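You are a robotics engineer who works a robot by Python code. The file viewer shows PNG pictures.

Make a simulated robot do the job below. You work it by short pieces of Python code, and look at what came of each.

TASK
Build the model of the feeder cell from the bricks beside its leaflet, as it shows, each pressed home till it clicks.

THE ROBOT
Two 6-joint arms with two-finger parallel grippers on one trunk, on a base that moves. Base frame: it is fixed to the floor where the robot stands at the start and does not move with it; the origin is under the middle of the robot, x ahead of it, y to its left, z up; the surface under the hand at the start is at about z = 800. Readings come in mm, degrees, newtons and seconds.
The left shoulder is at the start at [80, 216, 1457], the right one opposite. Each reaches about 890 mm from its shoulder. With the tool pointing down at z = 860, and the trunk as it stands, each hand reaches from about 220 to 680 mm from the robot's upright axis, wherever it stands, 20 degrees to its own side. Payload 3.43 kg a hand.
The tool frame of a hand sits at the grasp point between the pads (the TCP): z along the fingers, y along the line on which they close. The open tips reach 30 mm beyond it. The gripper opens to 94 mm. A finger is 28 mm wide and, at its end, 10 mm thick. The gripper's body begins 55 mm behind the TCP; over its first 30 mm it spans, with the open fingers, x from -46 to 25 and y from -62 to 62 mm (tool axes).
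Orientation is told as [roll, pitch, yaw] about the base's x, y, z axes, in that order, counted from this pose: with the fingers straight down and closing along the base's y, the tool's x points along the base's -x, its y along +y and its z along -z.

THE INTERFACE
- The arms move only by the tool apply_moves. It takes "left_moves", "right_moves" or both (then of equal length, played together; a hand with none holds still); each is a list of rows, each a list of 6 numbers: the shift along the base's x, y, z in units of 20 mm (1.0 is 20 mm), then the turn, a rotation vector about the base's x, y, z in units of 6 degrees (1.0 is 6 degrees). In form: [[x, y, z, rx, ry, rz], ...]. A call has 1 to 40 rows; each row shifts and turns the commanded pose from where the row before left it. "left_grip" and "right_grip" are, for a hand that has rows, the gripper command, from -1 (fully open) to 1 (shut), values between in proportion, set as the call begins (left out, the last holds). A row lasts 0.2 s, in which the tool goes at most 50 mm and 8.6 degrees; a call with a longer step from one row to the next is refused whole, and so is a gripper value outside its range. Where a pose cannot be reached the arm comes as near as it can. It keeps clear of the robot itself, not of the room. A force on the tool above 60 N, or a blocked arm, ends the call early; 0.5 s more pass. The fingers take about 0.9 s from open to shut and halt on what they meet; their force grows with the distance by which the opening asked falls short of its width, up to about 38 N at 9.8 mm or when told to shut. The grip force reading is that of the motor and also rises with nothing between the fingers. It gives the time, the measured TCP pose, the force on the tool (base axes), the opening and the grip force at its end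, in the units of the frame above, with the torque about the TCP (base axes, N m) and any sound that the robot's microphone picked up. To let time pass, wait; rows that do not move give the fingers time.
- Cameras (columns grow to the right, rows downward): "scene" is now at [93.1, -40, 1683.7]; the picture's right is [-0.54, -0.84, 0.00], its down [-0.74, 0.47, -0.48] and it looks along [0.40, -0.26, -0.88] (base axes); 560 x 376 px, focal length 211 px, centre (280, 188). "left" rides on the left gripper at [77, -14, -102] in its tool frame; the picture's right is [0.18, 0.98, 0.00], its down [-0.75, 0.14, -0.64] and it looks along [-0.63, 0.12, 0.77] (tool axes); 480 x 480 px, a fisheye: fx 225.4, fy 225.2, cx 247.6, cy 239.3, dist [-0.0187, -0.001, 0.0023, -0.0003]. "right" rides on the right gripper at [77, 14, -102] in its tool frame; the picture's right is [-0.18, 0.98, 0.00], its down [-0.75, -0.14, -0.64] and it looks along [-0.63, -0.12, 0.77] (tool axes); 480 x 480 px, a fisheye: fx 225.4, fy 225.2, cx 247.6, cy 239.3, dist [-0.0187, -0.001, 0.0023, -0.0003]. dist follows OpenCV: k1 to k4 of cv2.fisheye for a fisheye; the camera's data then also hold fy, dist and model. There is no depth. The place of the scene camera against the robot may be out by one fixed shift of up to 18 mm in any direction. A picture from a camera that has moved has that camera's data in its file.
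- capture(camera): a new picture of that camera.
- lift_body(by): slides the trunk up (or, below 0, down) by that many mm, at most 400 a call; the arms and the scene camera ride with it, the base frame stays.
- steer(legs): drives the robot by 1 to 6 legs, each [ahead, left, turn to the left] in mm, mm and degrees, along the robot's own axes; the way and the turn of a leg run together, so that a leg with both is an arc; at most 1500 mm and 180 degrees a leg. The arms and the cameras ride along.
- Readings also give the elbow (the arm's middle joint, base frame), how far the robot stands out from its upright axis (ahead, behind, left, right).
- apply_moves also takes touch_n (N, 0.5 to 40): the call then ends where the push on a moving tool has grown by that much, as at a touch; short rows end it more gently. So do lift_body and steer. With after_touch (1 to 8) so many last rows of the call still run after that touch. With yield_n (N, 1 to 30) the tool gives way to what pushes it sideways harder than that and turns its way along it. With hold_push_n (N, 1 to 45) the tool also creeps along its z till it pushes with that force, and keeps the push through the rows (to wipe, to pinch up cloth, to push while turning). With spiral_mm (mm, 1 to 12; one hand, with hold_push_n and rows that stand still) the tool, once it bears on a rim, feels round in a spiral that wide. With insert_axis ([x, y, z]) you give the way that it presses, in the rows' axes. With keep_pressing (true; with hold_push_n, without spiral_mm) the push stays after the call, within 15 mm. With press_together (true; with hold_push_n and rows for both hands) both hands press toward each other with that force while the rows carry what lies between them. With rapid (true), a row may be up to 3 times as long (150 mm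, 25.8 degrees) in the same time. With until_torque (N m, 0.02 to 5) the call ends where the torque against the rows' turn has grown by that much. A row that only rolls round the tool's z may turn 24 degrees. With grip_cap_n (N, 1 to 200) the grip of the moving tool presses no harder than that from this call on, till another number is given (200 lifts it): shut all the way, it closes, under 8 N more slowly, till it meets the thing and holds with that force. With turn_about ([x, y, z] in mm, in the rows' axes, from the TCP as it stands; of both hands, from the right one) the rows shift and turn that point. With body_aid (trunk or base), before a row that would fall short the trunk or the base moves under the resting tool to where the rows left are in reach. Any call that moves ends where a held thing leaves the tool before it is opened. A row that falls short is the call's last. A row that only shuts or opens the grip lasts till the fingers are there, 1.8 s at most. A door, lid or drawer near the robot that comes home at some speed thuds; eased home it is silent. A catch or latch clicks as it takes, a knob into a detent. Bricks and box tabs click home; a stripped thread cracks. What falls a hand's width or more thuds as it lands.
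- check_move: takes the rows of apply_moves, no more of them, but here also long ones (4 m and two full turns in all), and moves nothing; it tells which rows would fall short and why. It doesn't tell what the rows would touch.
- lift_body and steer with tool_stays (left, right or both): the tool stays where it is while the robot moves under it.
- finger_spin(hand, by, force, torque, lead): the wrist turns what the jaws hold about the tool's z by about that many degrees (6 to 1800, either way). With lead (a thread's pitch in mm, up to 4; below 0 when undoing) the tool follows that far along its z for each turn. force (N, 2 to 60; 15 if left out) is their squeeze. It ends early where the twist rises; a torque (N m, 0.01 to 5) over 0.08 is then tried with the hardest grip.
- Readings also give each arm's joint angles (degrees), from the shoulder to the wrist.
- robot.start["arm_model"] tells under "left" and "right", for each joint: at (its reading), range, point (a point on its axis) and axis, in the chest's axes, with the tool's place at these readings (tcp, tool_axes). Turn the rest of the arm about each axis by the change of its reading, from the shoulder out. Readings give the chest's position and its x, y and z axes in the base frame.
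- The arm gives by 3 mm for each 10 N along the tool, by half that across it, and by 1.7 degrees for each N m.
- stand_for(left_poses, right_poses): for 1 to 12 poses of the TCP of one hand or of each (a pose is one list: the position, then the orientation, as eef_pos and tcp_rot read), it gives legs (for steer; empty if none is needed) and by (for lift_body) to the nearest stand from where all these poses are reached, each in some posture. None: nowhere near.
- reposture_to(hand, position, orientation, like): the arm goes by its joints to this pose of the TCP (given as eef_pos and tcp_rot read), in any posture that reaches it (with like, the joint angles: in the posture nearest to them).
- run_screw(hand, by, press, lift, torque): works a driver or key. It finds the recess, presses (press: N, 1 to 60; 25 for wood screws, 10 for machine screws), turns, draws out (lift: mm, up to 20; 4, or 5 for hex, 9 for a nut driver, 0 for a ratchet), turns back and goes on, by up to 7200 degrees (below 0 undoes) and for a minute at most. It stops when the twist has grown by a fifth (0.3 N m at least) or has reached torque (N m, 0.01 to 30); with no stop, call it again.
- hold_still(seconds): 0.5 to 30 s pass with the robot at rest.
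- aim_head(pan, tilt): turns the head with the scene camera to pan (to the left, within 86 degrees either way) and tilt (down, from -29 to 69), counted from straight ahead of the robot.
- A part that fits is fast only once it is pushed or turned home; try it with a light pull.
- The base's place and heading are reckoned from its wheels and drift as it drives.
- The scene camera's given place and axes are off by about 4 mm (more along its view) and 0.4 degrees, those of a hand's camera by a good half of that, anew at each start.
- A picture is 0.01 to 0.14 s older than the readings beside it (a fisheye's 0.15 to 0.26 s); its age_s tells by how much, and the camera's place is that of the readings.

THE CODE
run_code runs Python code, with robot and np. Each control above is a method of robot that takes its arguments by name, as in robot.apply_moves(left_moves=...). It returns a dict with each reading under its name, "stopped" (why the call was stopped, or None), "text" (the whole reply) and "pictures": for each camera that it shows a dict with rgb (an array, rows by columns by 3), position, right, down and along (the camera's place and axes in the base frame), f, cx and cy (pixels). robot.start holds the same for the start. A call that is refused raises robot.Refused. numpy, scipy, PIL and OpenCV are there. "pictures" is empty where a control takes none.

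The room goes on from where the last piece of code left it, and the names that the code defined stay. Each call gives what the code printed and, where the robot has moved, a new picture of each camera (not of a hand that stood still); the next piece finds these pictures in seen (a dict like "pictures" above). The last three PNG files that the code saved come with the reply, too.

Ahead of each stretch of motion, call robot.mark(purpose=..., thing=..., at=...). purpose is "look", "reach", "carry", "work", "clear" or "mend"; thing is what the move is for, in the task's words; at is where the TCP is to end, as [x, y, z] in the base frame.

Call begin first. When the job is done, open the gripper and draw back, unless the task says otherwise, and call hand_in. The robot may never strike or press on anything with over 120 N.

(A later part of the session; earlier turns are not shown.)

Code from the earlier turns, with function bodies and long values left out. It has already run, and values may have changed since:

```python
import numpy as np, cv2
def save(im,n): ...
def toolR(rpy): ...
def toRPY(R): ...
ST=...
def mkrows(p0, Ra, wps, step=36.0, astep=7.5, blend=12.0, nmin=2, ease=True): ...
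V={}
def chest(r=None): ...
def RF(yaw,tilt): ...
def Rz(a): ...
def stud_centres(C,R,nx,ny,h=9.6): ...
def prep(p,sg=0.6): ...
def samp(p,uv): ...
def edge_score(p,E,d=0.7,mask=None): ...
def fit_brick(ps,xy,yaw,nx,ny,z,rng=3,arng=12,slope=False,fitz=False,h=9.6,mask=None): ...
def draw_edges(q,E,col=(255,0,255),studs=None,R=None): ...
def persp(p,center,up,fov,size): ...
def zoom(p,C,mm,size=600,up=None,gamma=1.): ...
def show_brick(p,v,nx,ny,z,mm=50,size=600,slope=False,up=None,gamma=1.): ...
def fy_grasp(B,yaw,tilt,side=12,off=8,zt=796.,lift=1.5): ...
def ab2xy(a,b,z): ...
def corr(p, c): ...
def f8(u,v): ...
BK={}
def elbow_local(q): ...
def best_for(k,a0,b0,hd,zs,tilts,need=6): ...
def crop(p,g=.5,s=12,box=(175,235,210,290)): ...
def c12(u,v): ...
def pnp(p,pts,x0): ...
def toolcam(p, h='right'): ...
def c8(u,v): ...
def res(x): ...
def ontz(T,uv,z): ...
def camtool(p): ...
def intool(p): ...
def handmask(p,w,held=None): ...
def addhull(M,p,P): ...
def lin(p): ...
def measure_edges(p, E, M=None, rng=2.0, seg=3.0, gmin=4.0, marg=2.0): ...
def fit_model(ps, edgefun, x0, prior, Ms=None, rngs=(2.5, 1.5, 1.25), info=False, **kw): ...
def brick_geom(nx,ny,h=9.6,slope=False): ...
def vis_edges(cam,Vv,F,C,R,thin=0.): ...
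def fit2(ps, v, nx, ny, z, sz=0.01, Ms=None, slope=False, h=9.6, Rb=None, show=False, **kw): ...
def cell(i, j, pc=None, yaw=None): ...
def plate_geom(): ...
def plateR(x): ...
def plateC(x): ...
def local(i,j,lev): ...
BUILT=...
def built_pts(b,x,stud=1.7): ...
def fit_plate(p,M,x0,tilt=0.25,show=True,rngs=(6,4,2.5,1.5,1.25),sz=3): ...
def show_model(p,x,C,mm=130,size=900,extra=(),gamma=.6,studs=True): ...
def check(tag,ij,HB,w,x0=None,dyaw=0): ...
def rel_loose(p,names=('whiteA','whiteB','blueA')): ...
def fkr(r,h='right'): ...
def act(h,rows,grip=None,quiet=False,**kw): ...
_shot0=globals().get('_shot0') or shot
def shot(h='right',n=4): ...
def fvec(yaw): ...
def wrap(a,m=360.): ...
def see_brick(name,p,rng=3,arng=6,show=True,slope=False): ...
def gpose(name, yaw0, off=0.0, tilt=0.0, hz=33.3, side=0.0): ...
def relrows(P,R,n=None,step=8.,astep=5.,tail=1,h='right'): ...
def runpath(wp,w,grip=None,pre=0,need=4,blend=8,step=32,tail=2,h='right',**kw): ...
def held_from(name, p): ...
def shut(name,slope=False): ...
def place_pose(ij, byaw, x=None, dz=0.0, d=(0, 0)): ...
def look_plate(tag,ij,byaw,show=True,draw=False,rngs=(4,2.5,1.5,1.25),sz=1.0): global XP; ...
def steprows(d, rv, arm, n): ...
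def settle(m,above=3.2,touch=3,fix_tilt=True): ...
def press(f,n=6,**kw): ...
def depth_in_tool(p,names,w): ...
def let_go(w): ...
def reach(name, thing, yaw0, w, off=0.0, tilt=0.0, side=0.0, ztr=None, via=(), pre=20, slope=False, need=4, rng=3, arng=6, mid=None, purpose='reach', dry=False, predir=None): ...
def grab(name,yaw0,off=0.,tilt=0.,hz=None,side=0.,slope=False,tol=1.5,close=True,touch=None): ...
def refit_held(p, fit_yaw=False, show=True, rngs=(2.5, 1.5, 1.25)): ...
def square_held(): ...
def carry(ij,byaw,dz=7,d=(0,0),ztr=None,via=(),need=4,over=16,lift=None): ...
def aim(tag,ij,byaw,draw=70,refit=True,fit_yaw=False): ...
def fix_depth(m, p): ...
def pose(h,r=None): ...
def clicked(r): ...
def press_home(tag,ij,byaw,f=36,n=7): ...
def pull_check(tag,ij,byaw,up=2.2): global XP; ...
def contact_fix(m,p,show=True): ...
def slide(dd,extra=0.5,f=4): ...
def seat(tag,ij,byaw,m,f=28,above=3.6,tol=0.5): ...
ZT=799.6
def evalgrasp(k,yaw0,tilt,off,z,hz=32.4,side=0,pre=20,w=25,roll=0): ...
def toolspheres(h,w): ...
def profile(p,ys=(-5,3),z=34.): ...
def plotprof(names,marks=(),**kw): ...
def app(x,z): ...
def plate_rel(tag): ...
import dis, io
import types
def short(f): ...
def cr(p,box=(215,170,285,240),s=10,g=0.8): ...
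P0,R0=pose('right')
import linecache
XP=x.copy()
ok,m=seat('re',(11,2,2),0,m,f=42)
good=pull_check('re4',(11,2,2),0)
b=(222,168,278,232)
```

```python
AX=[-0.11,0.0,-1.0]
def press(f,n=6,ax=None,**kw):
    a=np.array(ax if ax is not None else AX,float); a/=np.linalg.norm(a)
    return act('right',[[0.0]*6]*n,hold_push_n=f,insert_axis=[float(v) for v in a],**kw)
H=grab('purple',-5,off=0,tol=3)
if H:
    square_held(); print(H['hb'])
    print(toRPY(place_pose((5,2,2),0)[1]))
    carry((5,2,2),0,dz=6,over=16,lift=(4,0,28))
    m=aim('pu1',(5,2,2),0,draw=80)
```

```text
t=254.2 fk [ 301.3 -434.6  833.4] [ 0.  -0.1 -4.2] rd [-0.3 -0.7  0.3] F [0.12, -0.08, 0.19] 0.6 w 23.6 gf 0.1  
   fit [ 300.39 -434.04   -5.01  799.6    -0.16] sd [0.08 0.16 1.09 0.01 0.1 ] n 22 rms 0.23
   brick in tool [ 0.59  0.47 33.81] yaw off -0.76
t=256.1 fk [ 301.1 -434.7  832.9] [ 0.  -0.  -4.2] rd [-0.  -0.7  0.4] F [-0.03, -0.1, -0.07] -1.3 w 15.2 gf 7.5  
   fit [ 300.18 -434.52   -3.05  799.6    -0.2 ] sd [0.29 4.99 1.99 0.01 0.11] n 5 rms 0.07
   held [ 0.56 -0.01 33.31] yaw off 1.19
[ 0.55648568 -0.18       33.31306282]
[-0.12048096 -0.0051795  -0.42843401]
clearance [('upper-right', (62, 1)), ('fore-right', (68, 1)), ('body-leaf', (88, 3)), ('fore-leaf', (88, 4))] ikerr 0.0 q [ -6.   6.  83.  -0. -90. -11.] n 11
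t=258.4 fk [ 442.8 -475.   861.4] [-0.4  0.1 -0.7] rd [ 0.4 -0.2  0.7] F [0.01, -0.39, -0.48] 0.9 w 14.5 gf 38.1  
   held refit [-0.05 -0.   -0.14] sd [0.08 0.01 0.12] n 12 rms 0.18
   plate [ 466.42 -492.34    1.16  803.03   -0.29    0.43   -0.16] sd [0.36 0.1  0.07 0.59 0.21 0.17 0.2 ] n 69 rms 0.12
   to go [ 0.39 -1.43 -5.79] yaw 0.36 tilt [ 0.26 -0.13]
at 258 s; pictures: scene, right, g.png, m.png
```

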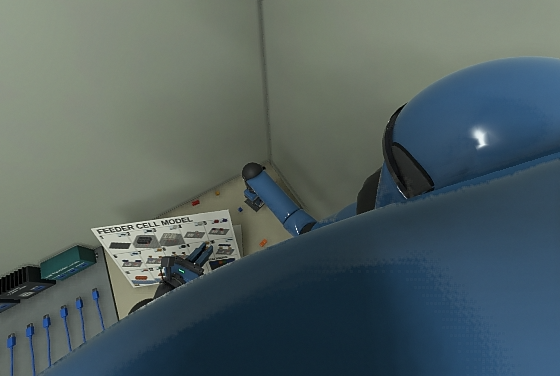

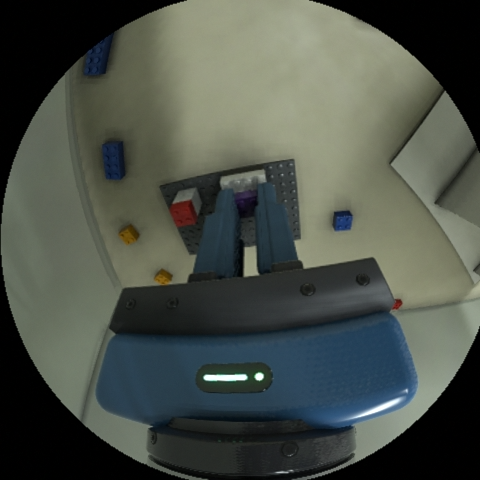

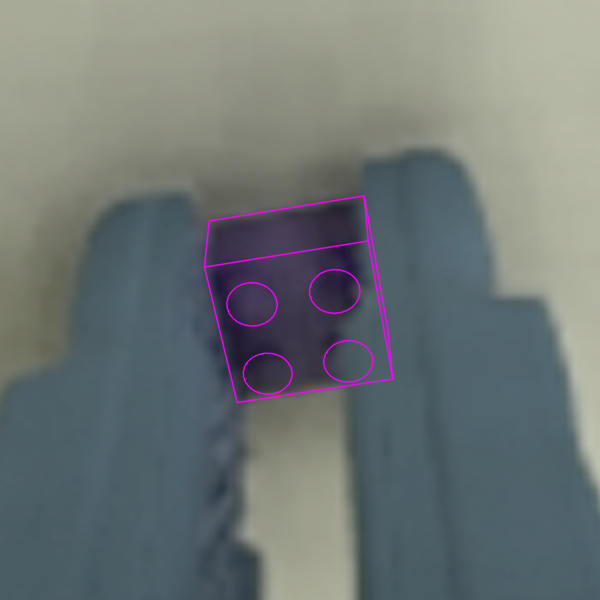

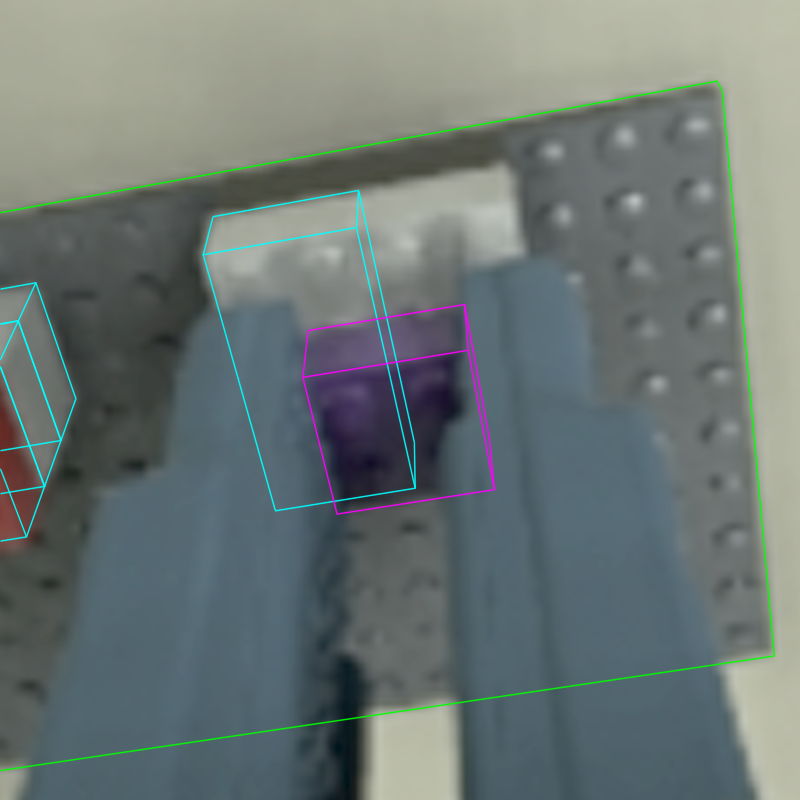

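```python
ok,m=seat('pu',(5,2,2),0,m,f=42)
print(ok)
p=V['pu1']; Cr=plateR(XP)@local(11,2,1)+plateC(XP)
save(zoom(p,Cr+[0,0,5],50,800,gamma=0.7)['rgb'],'z1.png')
```

```text
t=260.4 fk [ 443.5 -476.4  856.8] [-0.4  0.2 -0.2] rd [ 0.2 -0.1  0.6] F [0.4, 0.3, 1.1] 1.1 w 14.5 gf 37.6  stopped in row 7 (right hand): the force on the tool changed by as much as was asked; the commanded pose now lies on the row's line, as far along as t
   to go [-0.23  0.15 -1.57] yaw 0.04 tilt [ 0.25 -0.18]
   if on the studs: [-0.16  0.13 -1.7 ]
t=261.9 fk [ 442.6 -476.5  854.7] [-0.6 -0.5 -0.2] rd [-0.4  0.4  0. ] F [-3.41, -1.2, 30.51] 43.1 w 14.5 gf 38.3 HEARD click 
   moment [-0.01, 0.19, 0.04]
   to go [-0.29  0.11  0.55] yaw 0.05 tilt [0.45 0.47]
True
at 262 s; pictures: scene, right, left, m.png, z1.png
```

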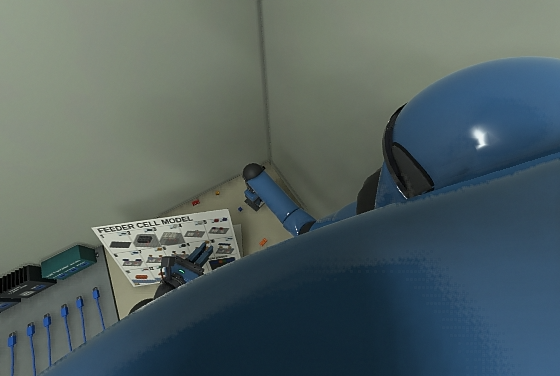

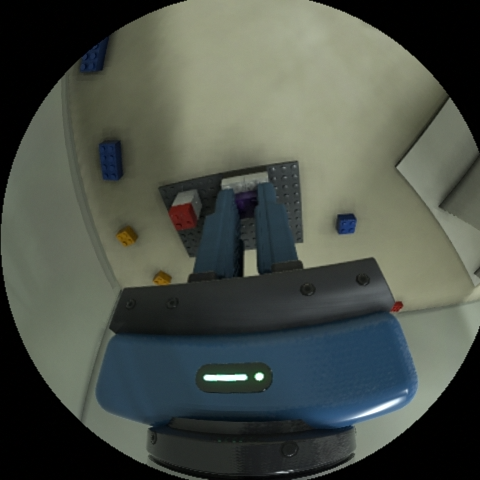

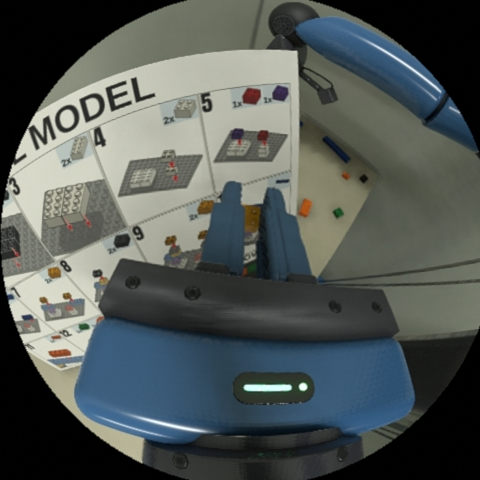

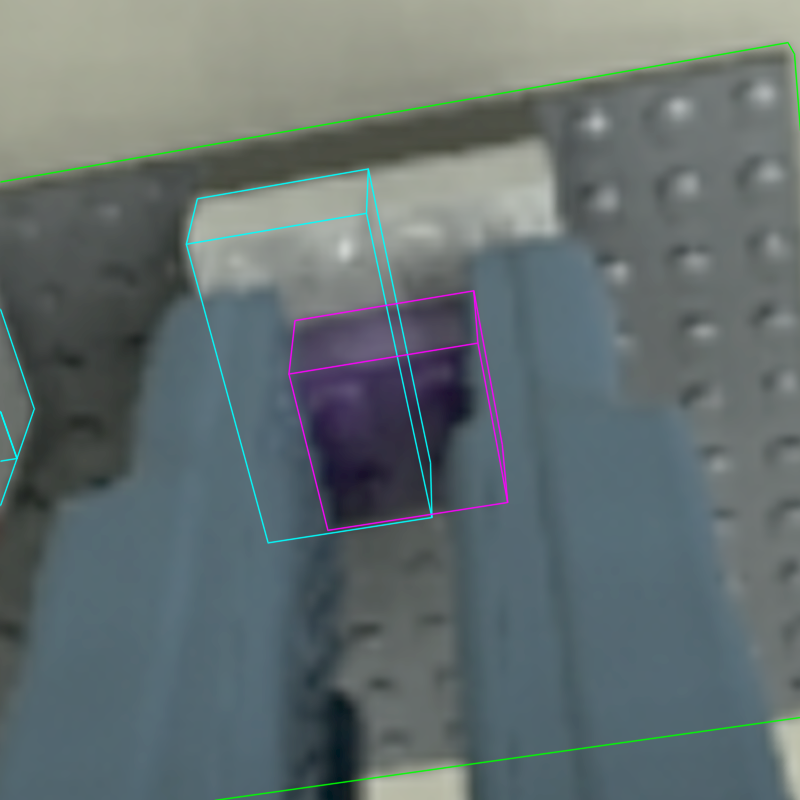

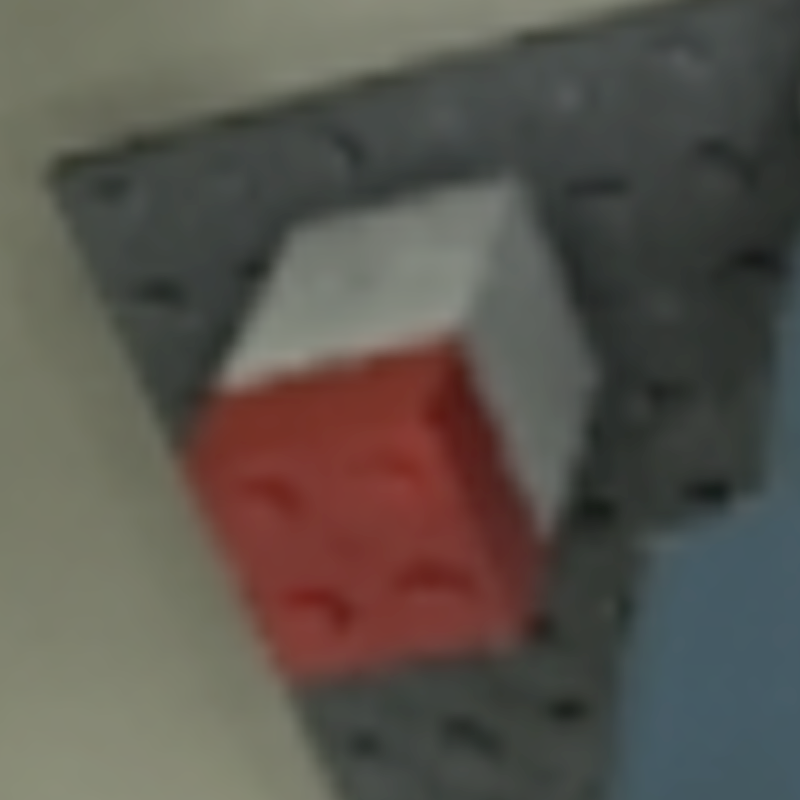

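```python
good=pull_check('pu4',(5,2,2),0)
print(good,XP,[r.get('heard') for h,rows,kw,r in ST.log[-3:]])
AX=[-0.2,-0.02,-1.0]
if good:
    let_go(23)
    p=V['pu4b']; Pc,Rc=camtool(p)
    p0,Ra=pose('right')
    T=plateR(XP)@local(11,2,2)+plateC(XP)
    off=p0-(plateR(XP)@local(5,2,2)+plateC(XP)); print('off',off)
    top=np.array([T[0],T[1],ZT+3.2+28.8+1.7+30.7])
    print(top)
    robot.mark(purpose='mend',thing='red 2x2',at=list(top))
    act('right',mkrows(p0,Ra,[(p0+[0,0,14],Ra)],step=10,ease=False),quiet=True)
    runpath([(top+[0,10,8],Ra),(top+[0,0,3.5],Ra)],20,grip=1,grip_cap_n=20,tail=2,step=14)
    p=V['red_top']=shot(n=6)
    x=fit_plate(p,handmask(p,p['w']),[XP[0],XP[1],XP[2],ZT+3.2,-0.1,0.4],sz=1,show=True)
    print('tool vs red place',np.round(camtool(p)[0]-(plateR(x)@local(11,2,2)+plateC(x)),2))
```

```text
to go [-0.22  0.1   0.51] yaw 0.04 tilt [ 0.04 -0.12]
   to go [-0.22  0.12  0.45] yaw 0.04 tilt [ 0.04 -0.17]
   pull: force before -0.5 after -0.4, hand rose 1.5, gap grew 0.05 None None
True [ 465.94627617 -491.243569      1.44958961  802.80023158    0.            0.        ] [None, None, None]
off [ 1.82050718  0.49746504 32.41612791]
[ 442.7634741  -523.84046592  864.        ]
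clearance [('body-right', (66, 7)), ('upper-right', (71, 5)), ('fore-right', (77, 5)), ('cam-right', (87, 5))] ikerr 0.0 q [  1.   8.  82.  -0. -90. -18.] n 8
t=268.7 fk [ 441.9 -523.1  866.5] [-0.3  0.3 -0.2] rd [-0.8 -0.4 -0.4] F [0.17, 0.43, -0.02] -0.4 w 0.0 gf 0.0  
   plate [ 464.86 -491.55    1.32  802.33   -0.21    0.64   -0.23] sd [0.38 0.09 0.08 0.67 0.2  0.21 0.22] n 81 rms 0.13
tool vs red place [ 0.06  0.91 44.57]
at 269 s; pictures: scene, right, left
```

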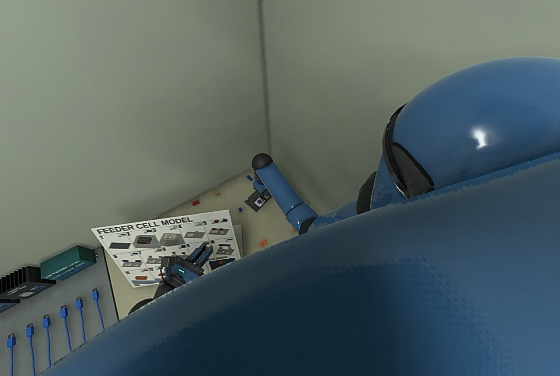

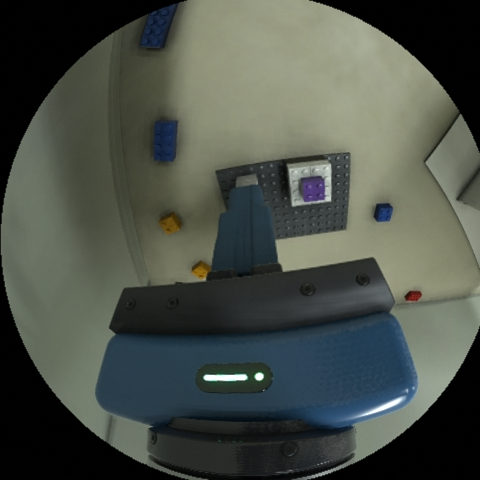

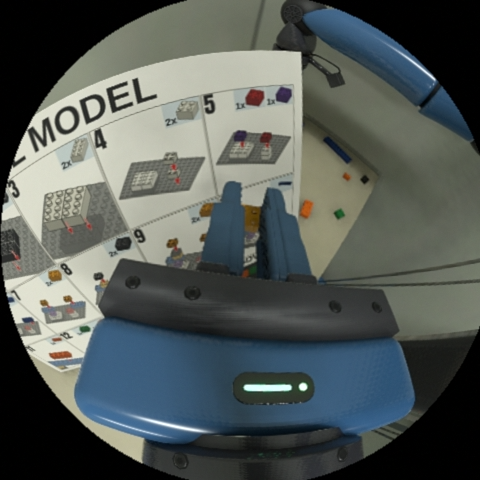

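```python
robot.mark(purpose='work',thing='red 2x2',at=[442,-524,863])
r=press(44,9)
print(r['right_force'],r['right_moment'])
r=press(1,6)
print(r['right_force'],r['right_moment'])
```

```text
t=270.7 fk [ 440.1 -523.3  863. ] [-0.6 -0.5 -0.3] rd [-0.1 -0.6 -0. ] F [-2.78, 0.69, 33.03] 46.5 w 0.0 gf 0.4 HEARD click 
[-4.6, 0.7, 46.5] [0.05, 0.07, 0.03]
t=272.2 fk [ 440.8 -523.4  864.1] [-0.3  0.3 -0.3] rd [-0.3 -0.6 -0.7] F [-0.72, 0.25, 9.15] 2.2 w 0.0 gf 0.0  
[-0.5, -0.8, 2.2] [0.04, 0.02, 0.0]
at 272 s; pictures: scene
```

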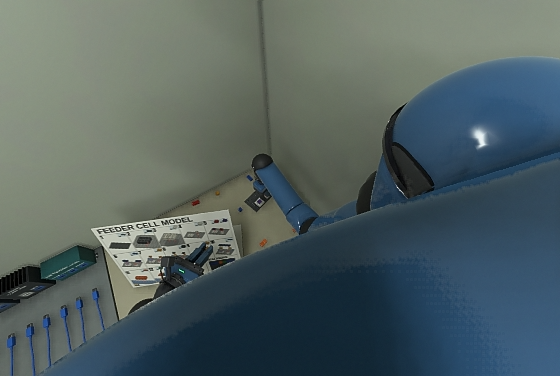

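```python
print([(round(r['time'],1),r.get('heard')) for h,rows,kw,r in ST.log if r.get('heard')])
ch0=chest(); print(ch0[0])
p=V['red_top']
for k in ('blueA','yel1','beam'): print(k,np.round(BK[k]['v'],1),end=''); see_brick(k,p,rng=3,arng=6)
for off in (0,2,4): print('blueA',off,evalgrasp('blueA',-110,0,off,ch0[0][2],hz=34,w=42))
for tilt,off in ((0,8),(0,12),(-4,4),(-6,4),(-8,2),(-8,4),(-10,2),(-12,0)): print('blueB',tilt,off,evalgrasp('blueB',-5,tilt,off,ch0[0][2],hz=33))
for tilt,off in ((0,0),(0,4)): print('blueB ends',tilt,off,evalgrasp('blueB',-95,tilt,off,ch0[0][2],hz=33,w=42))
```

```text
[(90.5, 'click'), (152.1, 'click'), (169.8, 'click'), (188.6, 'click'), (228.1, 'click'), (246.9, 'click'), (248.3, 'pop'), (261.9, 'click'), (270.7, 'click')]
[  41.9 -175.2 1464.6]
blueA [ 391.3 -579.8  -19.8]   fit [ 390.9  -580.27  -19.17  799.6    -0.05] sd [0.11 0.08 0.35 0.01 0.07] n 38 rms 0.14
yel1 [ 467.3 -603.1   13.8]   fit [ 467.01 -602.27   13.53  799.6    -0.1 ] sd [0.1  0.1  1.11 0.01 0.09] n 29 rms 0.09
beam [ 278.8 -551.2  -26.8]   fit [ 280.16 -551.55  -25.9   799.6    -0.64] sd [0.29 0.21 0.39 0.01 0.31] n 20 rms 0.14
blueA 0 (0.03895780168051517, [(6, 'box-right'), (15, 'fore-right'), (17, 'flange-right')], 80)
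blueA 2 (0.03649832611801922, [(8, 'box-right'), (17, 'fore-right'), (19, 'flange-right')], 80)
blueA 4 (0.034179462705410196, [(10, 'box-right'), (19, 'fore-right'), (21, 'flange-right')], 80)
blueB 0 8 (0.03536374745935341, [(-1, 'box-back'), (11, 'fore-back'), (13, 'body-back')], 23)
blueB 0 12 (0.007915338020729848, [(3, 'box-back'), (15, 'fore-back'), (16, 'flange-back')], 27)
blueB -4 4 (0.04237365810696371, [(1, 'box-back'), (15, 'body-back'), (20, 'flange-back')], 35)
blueB -6 4 (0.03811571005762454, [(5, 'box-back'), (18, 'body-back'), (25, 'flange-back')], 39)
blueB -8 2 (0.036971803961521714, [(6, 'box-back'), (19, 'body-back'), (26, 'finger-back')], 42)
blueB -8 4 (0.03836511467462023, [(8, 'box-back'), (21, 'body-back'), (28, 'finger-back')], 43)
blueB -10 2 (0.041920632680057704, [(9, 'box-back'), (22, 'body-back'), (26, 'finger-back')], 46)
blueB -12 0 (0.03230119485695076, [(10, 'box-back'), (23, 'body-back'), (24, 'finger-back')], 48)
blueB ends 0 0 (1.2825632504948585, [(-14, 'body-back'), (4, 'finger-back'), (6, 'fore-back')], 10)
blueB ends 0 4 (0.6492729550178991, [(-13, 'body-back'), (5, 'finger-back'), (7, 'fore-back')], 13)
at 272 s; pictures: none, as the robot has not moved
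```

```python
print(ST.log[0][3]['time'],len(ST.log))
for h,rows,kw,r in ST.log:
    if r['time']<172 and ('hold_push_n' in kw or r.get('heard') or 'touch_n' in kw):
        print(round(r['time'],1),h,len(rows),kw,'heard',r.get('heard'),'F',r[h+'_force'],'pos',r[h+'_eef_pos'],'w',r[h+'_gripper_width'],(r['stopped'] or '')[:60])
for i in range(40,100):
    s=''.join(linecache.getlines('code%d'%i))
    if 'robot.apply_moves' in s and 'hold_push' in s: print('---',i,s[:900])
```

```text
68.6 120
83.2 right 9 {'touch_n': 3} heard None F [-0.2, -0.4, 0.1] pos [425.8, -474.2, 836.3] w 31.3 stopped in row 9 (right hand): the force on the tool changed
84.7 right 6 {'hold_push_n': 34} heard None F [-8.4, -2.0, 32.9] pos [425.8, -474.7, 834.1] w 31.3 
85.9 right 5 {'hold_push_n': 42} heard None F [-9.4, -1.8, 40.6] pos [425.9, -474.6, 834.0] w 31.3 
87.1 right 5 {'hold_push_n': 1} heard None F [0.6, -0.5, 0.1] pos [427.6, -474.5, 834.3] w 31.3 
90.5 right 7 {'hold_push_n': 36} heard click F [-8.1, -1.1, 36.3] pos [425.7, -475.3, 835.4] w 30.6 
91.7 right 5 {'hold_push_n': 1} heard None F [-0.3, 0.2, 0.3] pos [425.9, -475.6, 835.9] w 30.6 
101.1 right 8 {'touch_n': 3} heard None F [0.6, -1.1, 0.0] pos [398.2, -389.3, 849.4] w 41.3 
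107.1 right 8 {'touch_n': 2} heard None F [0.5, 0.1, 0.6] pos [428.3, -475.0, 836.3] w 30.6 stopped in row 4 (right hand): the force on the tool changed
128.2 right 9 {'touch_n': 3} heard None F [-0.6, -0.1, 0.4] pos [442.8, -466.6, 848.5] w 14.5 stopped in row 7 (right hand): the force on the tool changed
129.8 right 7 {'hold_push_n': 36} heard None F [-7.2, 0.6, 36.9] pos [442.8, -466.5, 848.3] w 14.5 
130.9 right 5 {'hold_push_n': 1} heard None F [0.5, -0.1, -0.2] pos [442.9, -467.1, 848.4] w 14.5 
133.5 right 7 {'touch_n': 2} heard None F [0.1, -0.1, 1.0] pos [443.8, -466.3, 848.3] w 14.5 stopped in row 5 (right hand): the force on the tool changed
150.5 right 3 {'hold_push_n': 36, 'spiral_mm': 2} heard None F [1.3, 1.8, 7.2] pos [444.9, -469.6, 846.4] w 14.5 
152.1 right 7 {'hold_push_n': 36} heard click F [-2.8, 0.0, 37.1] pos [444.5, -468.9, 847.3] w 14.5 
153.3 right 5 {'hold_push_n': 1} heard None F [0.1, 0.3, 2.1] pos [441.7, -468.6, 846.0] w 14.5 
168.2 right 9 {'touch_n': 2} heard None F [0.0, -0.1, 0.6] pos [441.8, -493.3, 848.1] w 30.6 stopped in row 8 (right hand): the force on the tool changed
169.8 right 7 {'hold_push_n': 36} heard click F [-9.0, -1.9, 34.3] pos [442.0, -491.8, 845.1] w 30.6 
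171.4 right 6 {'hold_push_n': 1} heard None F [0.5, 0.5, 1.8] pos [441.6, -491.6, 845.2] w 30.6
at 272 s; pictures: none, as the robot has not moved
```

```python
def unload(tilted):
    out=[]
    if tilted:
        r=press(13,4,quiet=True); out.append(r.get('heard'))
        r=press(1,5,quiet=True,grip=1,grip_cap_n=13); out.append(r.get('heard'))
    else:
        r=press(1,6,quiet=True); out.append(r.get('heard'))
    return r,out
def pull_check(tag,ij,byaw,up=2.2):
    global XP
    tilted=np.degrees(np.arccos(-pose('right')[1][2,2]))>3
    r0,heard=unload(tilted)
    m0=look_plate(tag+'a',ij,byaw,show=False); X1=XP.copy(); z0=pose('right')[0][2]
    r1=act('right',[[0,0,up/20,0,0,0],[0.0]*6,[0.0]*6],quiet=True); heard.append(r1.get('heard'))
    m1=look_plate(tag+'b',ij,byaw,show=False,sz=4); z1=pose('right')[0][2]; XP=X1
    gap=m0[0][2]-m1[0][2]
    print('   pull: force before %.1f after %.1f, hand rose %.1f, gap grew %.2f'%(r0['right_force'][2],r1['right_force'][2],z1-z0,gap),heard)
    if gap>1.0: print('   NOT FAST?'); return False
    r2=act('right',[[0,0,-(up-0.4)/20,0,0,0]],quiet=True); heard.append(r2.get('heard'))
    if any(h and 'pop' in h for h in heard): print('   POP'); return False
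    H=ST.held; BUILT.append((H['name'],ij[0],ij[1],ij[2],H['nx'],H['ny'],byaw,H['slope']))
    return True
HZ=34.2
P,R=gpose('blueA',-110,2,0,HZ,0); print(P,toRPY(R))
via=[(np.array([420,-535,884.]),toolR([0,0,-70])),(np.array([402,-552,878.]),R)]
print(reach('blueA','blue 2x4',-110,42,off=2,ztr=880,via=via,dry=True))
```

```text
[ 391.38482555 -578.71210375  833.79771434] [   0.            0.         -109.16556172]
clearance [('box-right', (8, 17)), ('fore-right', (17, 18)), ('flange-right', (19, 18)), ('body-right', (28, 17))] ikerr 0.0 q [ 11.   4.  80.   1. -84.  80.] n 19
(8, 0.04099399789611658, (array([ 391.38482555, -578.71210375,  833.79771434]), array([[ 0.30268024,  0.95307519,  0.00568769],
       [ 0.95301455, -0.30272636,  0.01095544],
       [ 0.01216317,  0.00210446, -0.99992381]]), array([ 11.49524316,   4.31692425,  80.13514152,   0.71933794, -84.47188686,  79.622432  ])))
at 272 s; pictures: none, as the robot has not moved
```

```python
reach('blueA','blue 2x4',-110,42,off=2,ztr=878,via=via)
p=V['blueA_far']
for k in ('beam','yel1'): print(k,end=''); see_brick(k,p,rng=2,arng=4)
```

```text
clearance [('box-right', (8, 17)), ('fore-right', (17, 17)), ('flange-right', (19, 19)), ('body-right', (28, 17))] ikerr 0.0 q [ 11.   4.  84.   1. -88.  80.] n 20
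t=277.0 fk [ 391.1 -578.9  854. ] [   0.3   -0.1 -109.1] rd [ 0.5  0.1 -0.1] F [-0.35, -0.44, -0.27] 0.6 w 42.2 gf 0.1  
   fit [ 391.04 -578.45  -19.12  799.6    -0.06] sd [0.07 0.06 0.34 0.01 0.05] n 39 rms 0.18
beam   fit [ 277.84 -552.26  -26.15  799.6    -0.13] sd [0.07 0.05 0.09 0.01 0.03] n 91 rms 0.19
yel1   fit [ 468.4  -601.24   13.29  799.6    -0.21] sd [0.07 0.06 0.65 0.01 0.06] n 24 rms 0.18
at 277 s; pictures: scene, right, f.png
```

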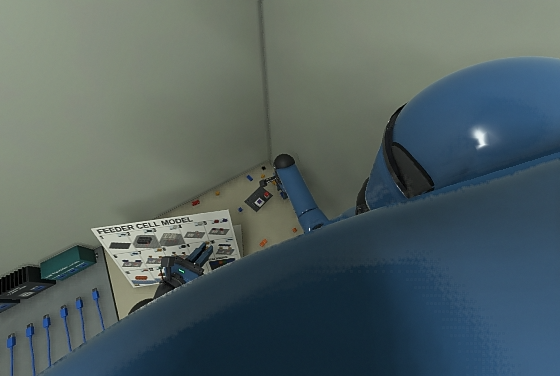

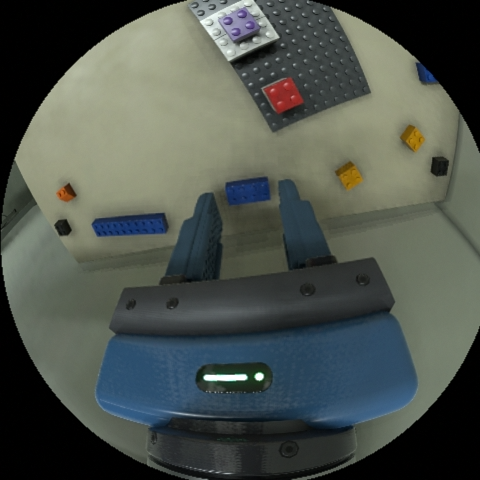

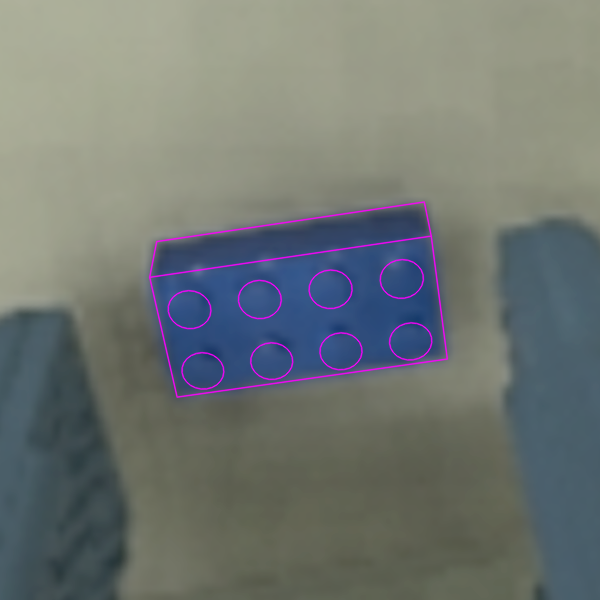

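```python
H=grab('blueA',-110,off=1.5,hz=34.4,tol=2.5)
if H:
    square_held(); print(H['hb'])
    P,R=place_pose((2,8,0),90); print(P,toRPY(R))
```

```text
t=278.5 fk [ 390.8 -577.   833.8] [  -0.3    0.1 -109.1] rd [-0.2 -0.1 -0. ] F [-0.16, -0.26, 0.08] 0.2 w 42.2 gf 0.1  
   fit [ 390.33 -578.97  -19.3   799.6    -0.05] sd [0.08 0.06 0.34 0.01 0.07] n 39 rms 0.17
   brick in tool [-2.49  0.23 34.19] yaw off -0.19
t=280.2 fk [ 391.2 -577.3  833.8] [  -0.3    0.1 -109.1] rd [-0.3 -0.  -0.1] F [0.15, -0.03, 0.07] -0.4 w 31.4 gf 8.2  
   fit [ 390.56 -579.1   -18.08  799.6    -0.13] sd [4.75 1.55 0.38 0.01 0.11] n 23 rms 0.14
   held [-2.42  0.01 34.21] yaw off 1.03
[-2.41989567 -0.18       34.20651222]
[ 486.95665331 -450.51902772  837.0358233 ] [-0.12222573  0.05954716 -0.09450092]
at 280 s; pictures: scene, right, g.png
```

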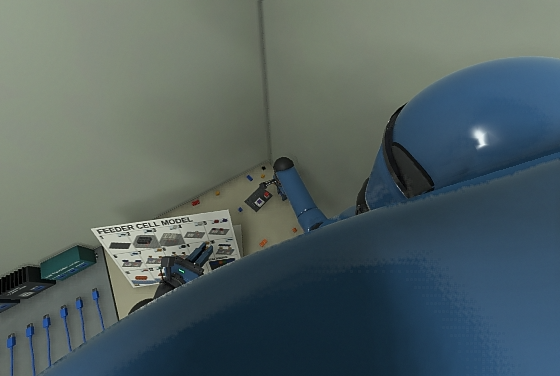

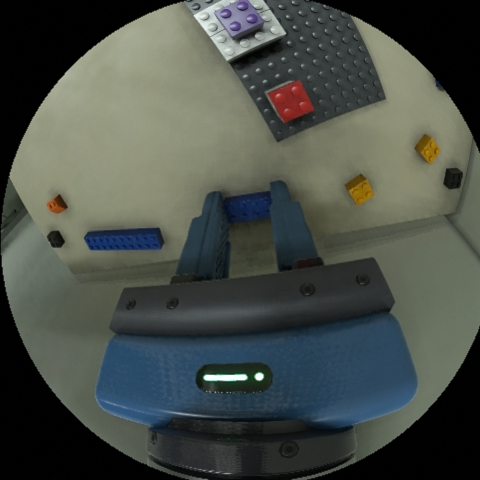

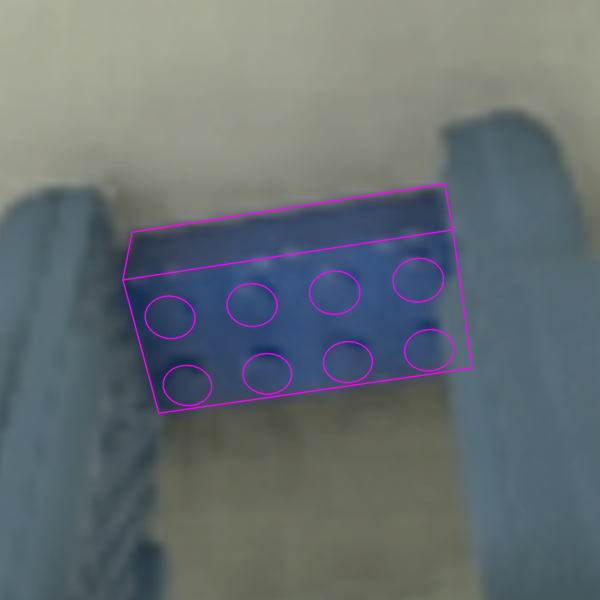

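```python
print(np.round(ST.held['R'],4)); print(XP)
short(place_pose); short(plateR); short(Rz); short(toRPY); short(toolR); short(camtool); short(shot); short(_shot0); short(local)
```

```text
[[ 0.      0.9999  0.0133]
 [ 1.     -0.      0.    ]
 [ 0.      0.0133 -0.9999]]
[ 465.94627617 -491.243569      1.44958961  802.80023158    0.            0.        ]
place_pose: x jif_not_none6 XP jump_forward1 x ->x; ST held ->H; Rz x 2 [] byaw + C1 ->Rb, Rb; H 'R' [] T @ ->R; Rz x 2 [] C1 local ij C0 d 0 [] d 1 [] dz blist3 + @ plateC x C1 + ->T; T, R H 'hb' [] @ - R btuple2 return_value

plateR: Rot from_rotvec|self x 4 [] x 5 [] 0 blist3 True ('degrees',) C2 as_matrix|self C0 Rz x 2 [] C1 @ return_value

Rz: Rot from_euler|self 'z' a True ('degrees',) C3 as_matrix|self C0 return_value

toRPY: Rot from_matrix R R0 T @ C1 as_euler|self 'xyz' True ('degrees',) C2 return_value

toolR: Rot from_euler 'xyz' rpy True ('degrees',) C3 as_matrix|self C0 R0 @ return_value

camtool: camR p C1 T CAMT 'right' [] 1 [] @ ->R; np asarray|self p 'position' [] C1 R NOM 'right' [] @ - R TIPC @ + R btuple2 return_value

shot: _shot0 h, n C2 ->p; h 'right' bool(==) jif_false97 pose h C1 unpack_sequence2 ->P, R; P, R NOM 'right' [] TIPC - @ + p 'position' ->; CAMT 'right' [] 1 [] R T @ unpack_sequence3 p 'right' ->; p 'down' ->; p 'along' ->; ST last 'right_gripper_width' [] p 'w' ->; p return_value

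shot: range n C1 get_iter _ swap2 blist0 swap2 get_iter for_iter22 ->_; robot capture|self h ('camera',) C1 list_append2 jump_backward24 end_for ; ->rs; ->_; dict rs -1 [] 'pictures' [] h [] C1 ->p; np clip|self np mean|self rs get_iter r swap2 blist0 swap2 get_iter for_iter32 ->r, r; 'pictures' [] h [] 'rgb' [] astype|self float C1 list_append2 jump_backward34 end_for ; swap2 ->r; 0 C2 0.5 + 0 255 C3 astype|self np uint8 C1 p 'rgb' ->; np ptp|self rs get_iter r swap2 blist0 swap2 get_iter for_iter13 ->r, r; 'pictures' [] h [] 'position' [] list_append2 jump_backward15 end_for ; swap2 ->r; 0 ('axis',) C2 p 'spread' ->; p return_value swap2 ; swap2 ->_; reraise0 swap2 ; swap2 ->r; reraise0 swap2 ; swap2 ->r; reraise0

local: np array|self j 5 - 8 * 7 i - 8 * lev 9.6 * blist3 C1 return_value
at 280 s; pictures: none, as the robot has not moved
```

```python
print(np.round(R0,4))
R0=np.diag([-1.0,1.0,-1.0])
used={}
def walk(c,fn):
    for ins in dis.get_instructions(c):
        if ins.opname=='LOAD_GLOBAL': used.setdefault(ins.argval,set()).add(fn)
    for k_ in c.co_consts:
        if hasattr(k_,'co_code'): walk(k_,fn)
for k_,v_ in list(globals().items()):
    if isinstance(v_,types.FunctionType) and v_.__globals__ is globals(): walk(v_.__code__,k_)
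import builtins
print({k_:sorted(v_)[:6] for k_,v_ in used.items() if k_ in globals() and not callable(globals()[k_]) and not hasattr(builtins,k_) and len(k_)<=4})
```

```text
[[-0.9996 -0.0269 -0.0122]
 [-0.027   0.9996  0.0018]
 [ 0.0122  0.0021 -0.9999]]
{'np': ['_shot0', '_ts', 'ab', 'ab2xy', 'act', 'addhull'], 'cv2': ['addhull', 'crop', 'draw_edges', 'handmask', 'lview', 'measure_edges'], 'R0': ['toRPY', 'toolR'], 'ST': ['act', 'aim', 'carry', 'chest', 'contact_fix', 'fix_depth'], 'lup': ['leafpose', 'lview', 'uvn'], 'lex': ['leafpose', 'lview', 'uvn'], 'ln': ['leafpose', 'onleaf', 'uvn'], 'BL': ['leafpose', 'lview', 'onleaf', 'uvn'], '_AM': ['fk', 'ik'], 'JI': ['fk', 'fkr', 'ik', 'qnow'], 'ENV': ['ab', 'ab2xy', 'base_ok', 'best_for', 'clear', 'dists'], 'obsT': ['res'], 'T': ['res'], 'FYg': ['ev'], 'FLIP': ['RF', 'fy_grasp', 'fy_pose'], 'BK': ['best_for', 'depth_in_tool', 'gpose', 'grab', 'held_from', 'reach'], 'NOM': ['camtool', 'intool', 'shot'], 'TIPC': ['camtool', 'intool', 'shot'], 'CAMT': ['camtool', 'intool', 'shot', 'toolcam'], 'PC': ['cell'], 'PYAW': ['cell'], 'PT': ['plate_geom'], 'V': ['check', 'grab', 'look_plate', 'plate_rel', 'plotprof', 'reach'], 'XP': ['check', 'look_plate', 'place_pose', 'plate_rel', 'pull_check'], 'ZT': ['gpose', 'held_from', 'look_plate', 'plate_rel', 'reach', 'see_brick'], 'HZ': ['grab', 'reach'], 'AX': ['press'], 'plT': ['plate_to'], 'ch0': ['evalgrasp'], 'o': ['app'], 'dis': ['short', 'walk'], 'used': ['walk']}
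at 280 s; pictures: none, as the robot has not moved
```

```python
p=shot(n=6); Pc,Rc=camtool(p); print(np.round(Pc,1),np.round(toRPY(Rc),2))
see_brick('blueA',p,rng=0)
hb,hR=held_from('blueA',p); print(np.round(hb,2))
ST.held['R']=hR; ST.held['hb']=np.array([-2.45,0,34.2]); square_held(); print(np.round(ST.held['R'],4))
XP[2]=0.7
P,R=place_pose((2,8,0),90,dz=6); print(P,toRPY(R))
p0,Ra=pose('right')
robot.mark(purpose='carry',thing='blue 2x4',at=list(place_pose((2,8,0),90)[0]))
wp=[(p0+[2,8,40],Ra),(np.array([408,-545,882.]),toolR([0,0,-100])),(np.array([P[0]-3,P[1]-8,878.]),R),(P+[0,0,14],R),(P,R)]
runpath(wp,31,grip=1,grip_cap_n=200,pre=1,blend=9)
m=aim('ba1',(2,8,0),90,draw=90)
```

```text
[ 391.2 -577.3  833.8] [  -0.22    0.41 -108.34]
   fit [ 390.51 -579.27  -18.84  799.6    -0.14] sd [4.73 1.62 0.38 0.01 0.11] n 23 rms 0.15
[-2.39  0.08 34.22]
[[ 0.      1.      0.0071]
 [ 1.      0.     -0.    ]
 [ 0.      0.0071 -1.    ]]
[ 487.24701165 -450.80031961  843.01678773] [0.         0.40740504 0.7       ]
clearance [('box-right', (10, 0)), ('fore-right', (20, 0)), ('flange-right', (21, 0)), ('body-right', (29, 0))] ikerr 0.0 q [-10.  14.  70.  -0. -84.  -7.] n 22
t=284.6 fk [ 487.7 -450.8  842.3] [0.3 0.2 0.6] rd [ 0.1  0.1 -0.8] F [-0.36, -0.03, -0.41] -0.2 w 30.6 gf 37.7  
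   held refit [ 0.08 -0.   -0.03] sd [0.07 0.01 0.1 ] n 37 rms 0.10
   plate [ 466.16 -491.13    0.41  804.07   -0.32    0.27   -0.55] sd [0.26 0.17 0.05 0.74 0.29 0.18 0.26] n 68 rms 0.11
   to go [-0.02 -0.13 -4.32] yaw -0.21 tilt [-0.27  0.17]
at 285 s; pictures: scene, right, m.png
```

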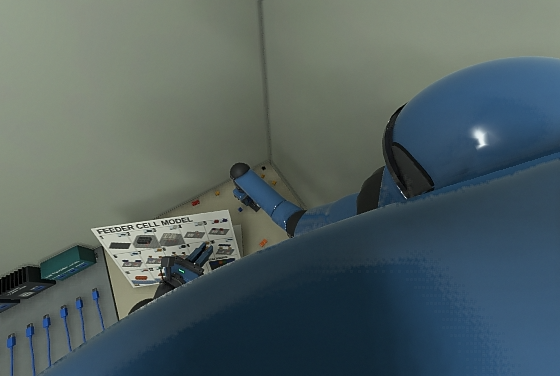

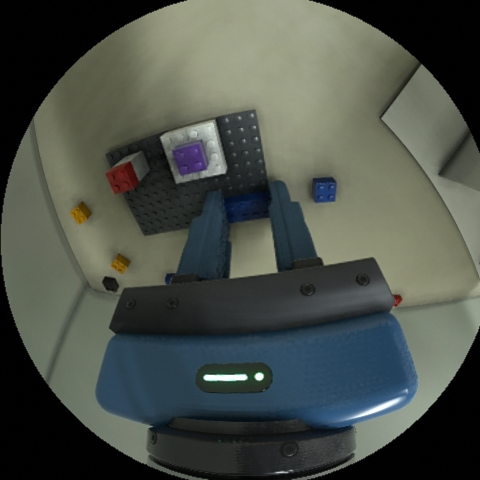

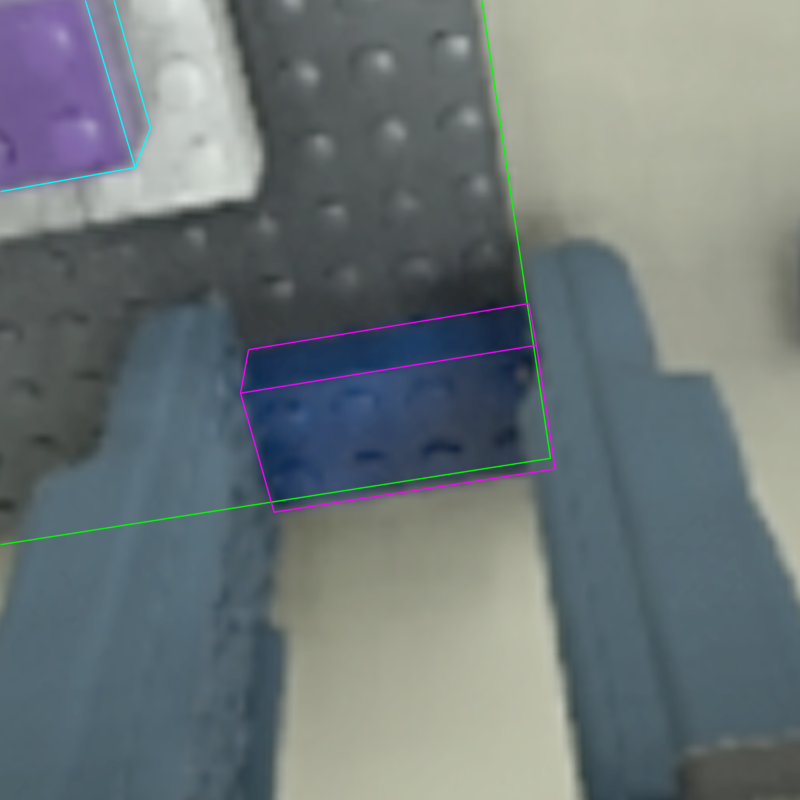

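```python
ok,m=seat('ba',(2,8,0),90,m,f=43)
print(ok)
```

```text
t=286.9 fk [ 489.2 -451.3  838.1] [0.3 0.2 0.6] rd [ 0.  -0.2 -0.2] F [0.8, 0.0, 0.1] 0.1 w 30.6 gf 36.8  stopped in row 9 (right hand): the force on the tool changed by as much as was asked; the commanded pose now lies on the row's line, as far along as t
   to go [-0.8   0.23 -0.09] yaw -0.47 tilt [-0.26  0.16]
   if on the studs: [ 0.13  0.08 -1.7 ]
t=288.4 fk [ 488.6 -451.8  835.3] [ 0.1 -0.6  0.6] rd [ 0.7 -0.5 -0.6] F [-1.52, -0.59, 30.81] 44.3 w 30.6 gf 37.7 HEARD click 
   moment [0.01, 0.11, 0.0]
   to go [-1.08  0.36  2.24] yaw -0.46 tilt [-0.07  0.98]
True
at 288 s; pictures: scene, right, left, m.png
```

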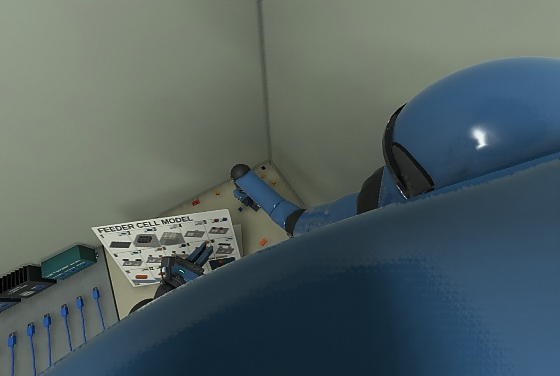

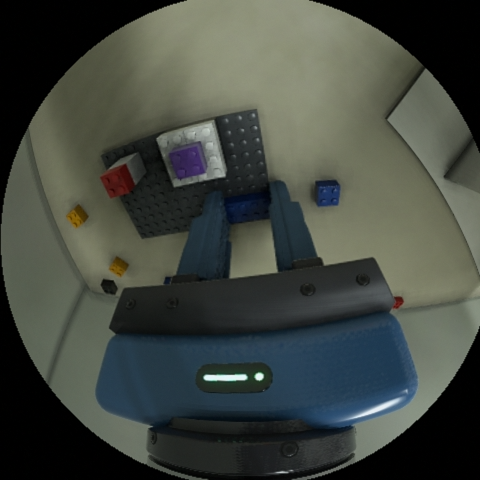

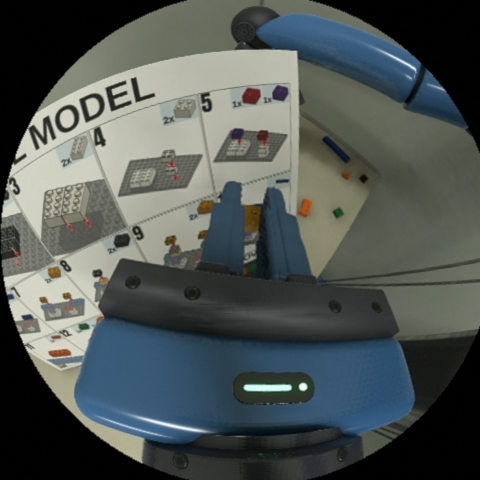

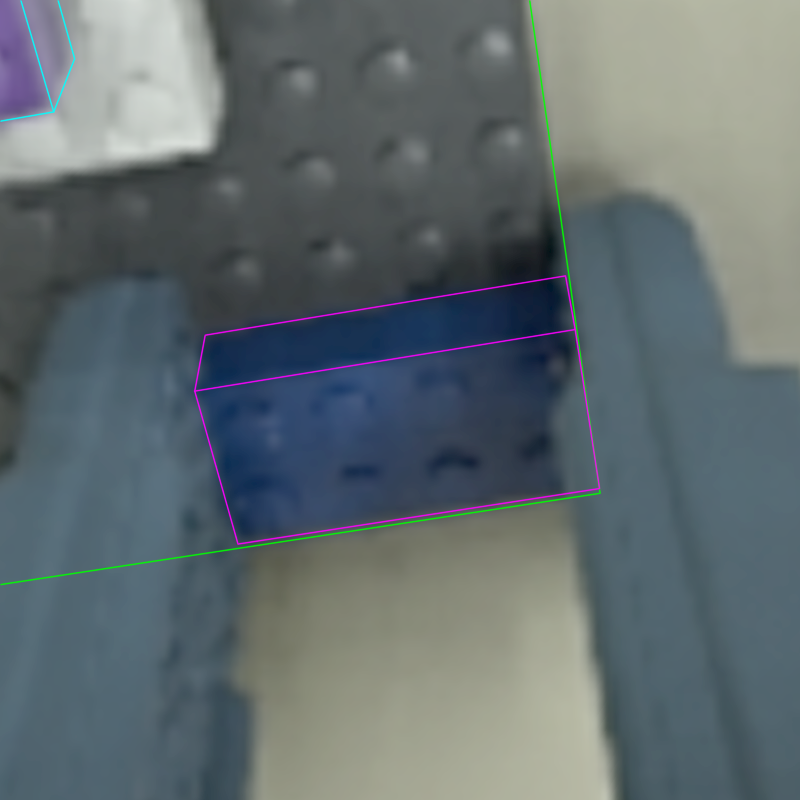

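```python
_unload=unload
def unload(tilted): return _unload(True)
good=pull_check('ba4',(2,8,0),90)
print(good,XP)
for h,rows,kw,r in ST.log[-4:]: print(round(r['time'],1),kw,r['right_force'],r['right_moment'],r['right_eef_pos'],r['right_tcp_rot'],r['right_gripper_width'],r['right_grasp_force'])
if good:
    let_go(39)
    HZ=33.0
    ch0=chest()
    reach('blueB','blue 2x4',-5,25,off=2,tilt=-8.5,ztr=868)
```

```text
to go [-0.97  0.34  2.05] yaw -0.42 tilt [-0.12  0.01]
   to go [-1.14  0.47  2.54] yaw -0.39 tilt [-0.22 -0.04]
   pull: force before 1.9 after -1.0, hand rose 1.1, gap grew -0.50 [None, None, None]
True [ 465.1962684  -490.55591027    0.16643564  804.38569744    0.            0.        ]
289.4 {'hold_push_n': 13, 'insert_axis': [-0.19607843137254902, -0.0196078431372549, -0.9803921568627451]} [-1.4, -0.3, 12.8] [-0.04, -0.11, -0.01] [489.5, -452.3, 834.7] [0.1, -0.2, 0.5] 30.6 37.8
290.8 {'hold_push_n': 1, 'insert_axis': [-0.19607843137254902, -0.0196078431372549, -0.9803921568627451], 'grip_cap_n': 13} [-0.4, -0.4, 1.9] [-0.05, -0.02, -0.02] [487.3, -451.1, 835.8] [0.2, 0.4, 0.6] 30.7 12.5
291.5 {} [-0.4, 0.2, -1.0] [0.02, 0.0, -0.01] [487.5, -452.2, 837.1] [0.3, 0.4, 0.6] 30.7 13.1
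292.2 {} [-0.2, -0.4, 0.0] [-0.01, -0.04, 0.05] [486.8, -450.8, 836.0] [0.2, 0.4, 0.6] 30.7 12.7
clearance [('box-back', (8, 9)), ('body-back', (22, 7)), ('finger-back', (25, 9)), ('flange-back', (32, 9))] ikerr 0.0 q [ -1.  26.  52.   2. -70. -11.] n 10
t=295.5 fk [ 568.2 -542.2  853.7] [-0.  -8.6 -5.4] rd [-0.8 -0.9 -0.5] F [0.25, -0.02, -0.11] 0.7 w 38.9 gf 0.0  
   fit [ 575.36 -542.7    -5.84  799.6    -0.34] sd [0.07 0.06 0.3  0.01 0.06] n 34 rms 0.17
at 295 s; pictures: scene, right, left, f.png
```

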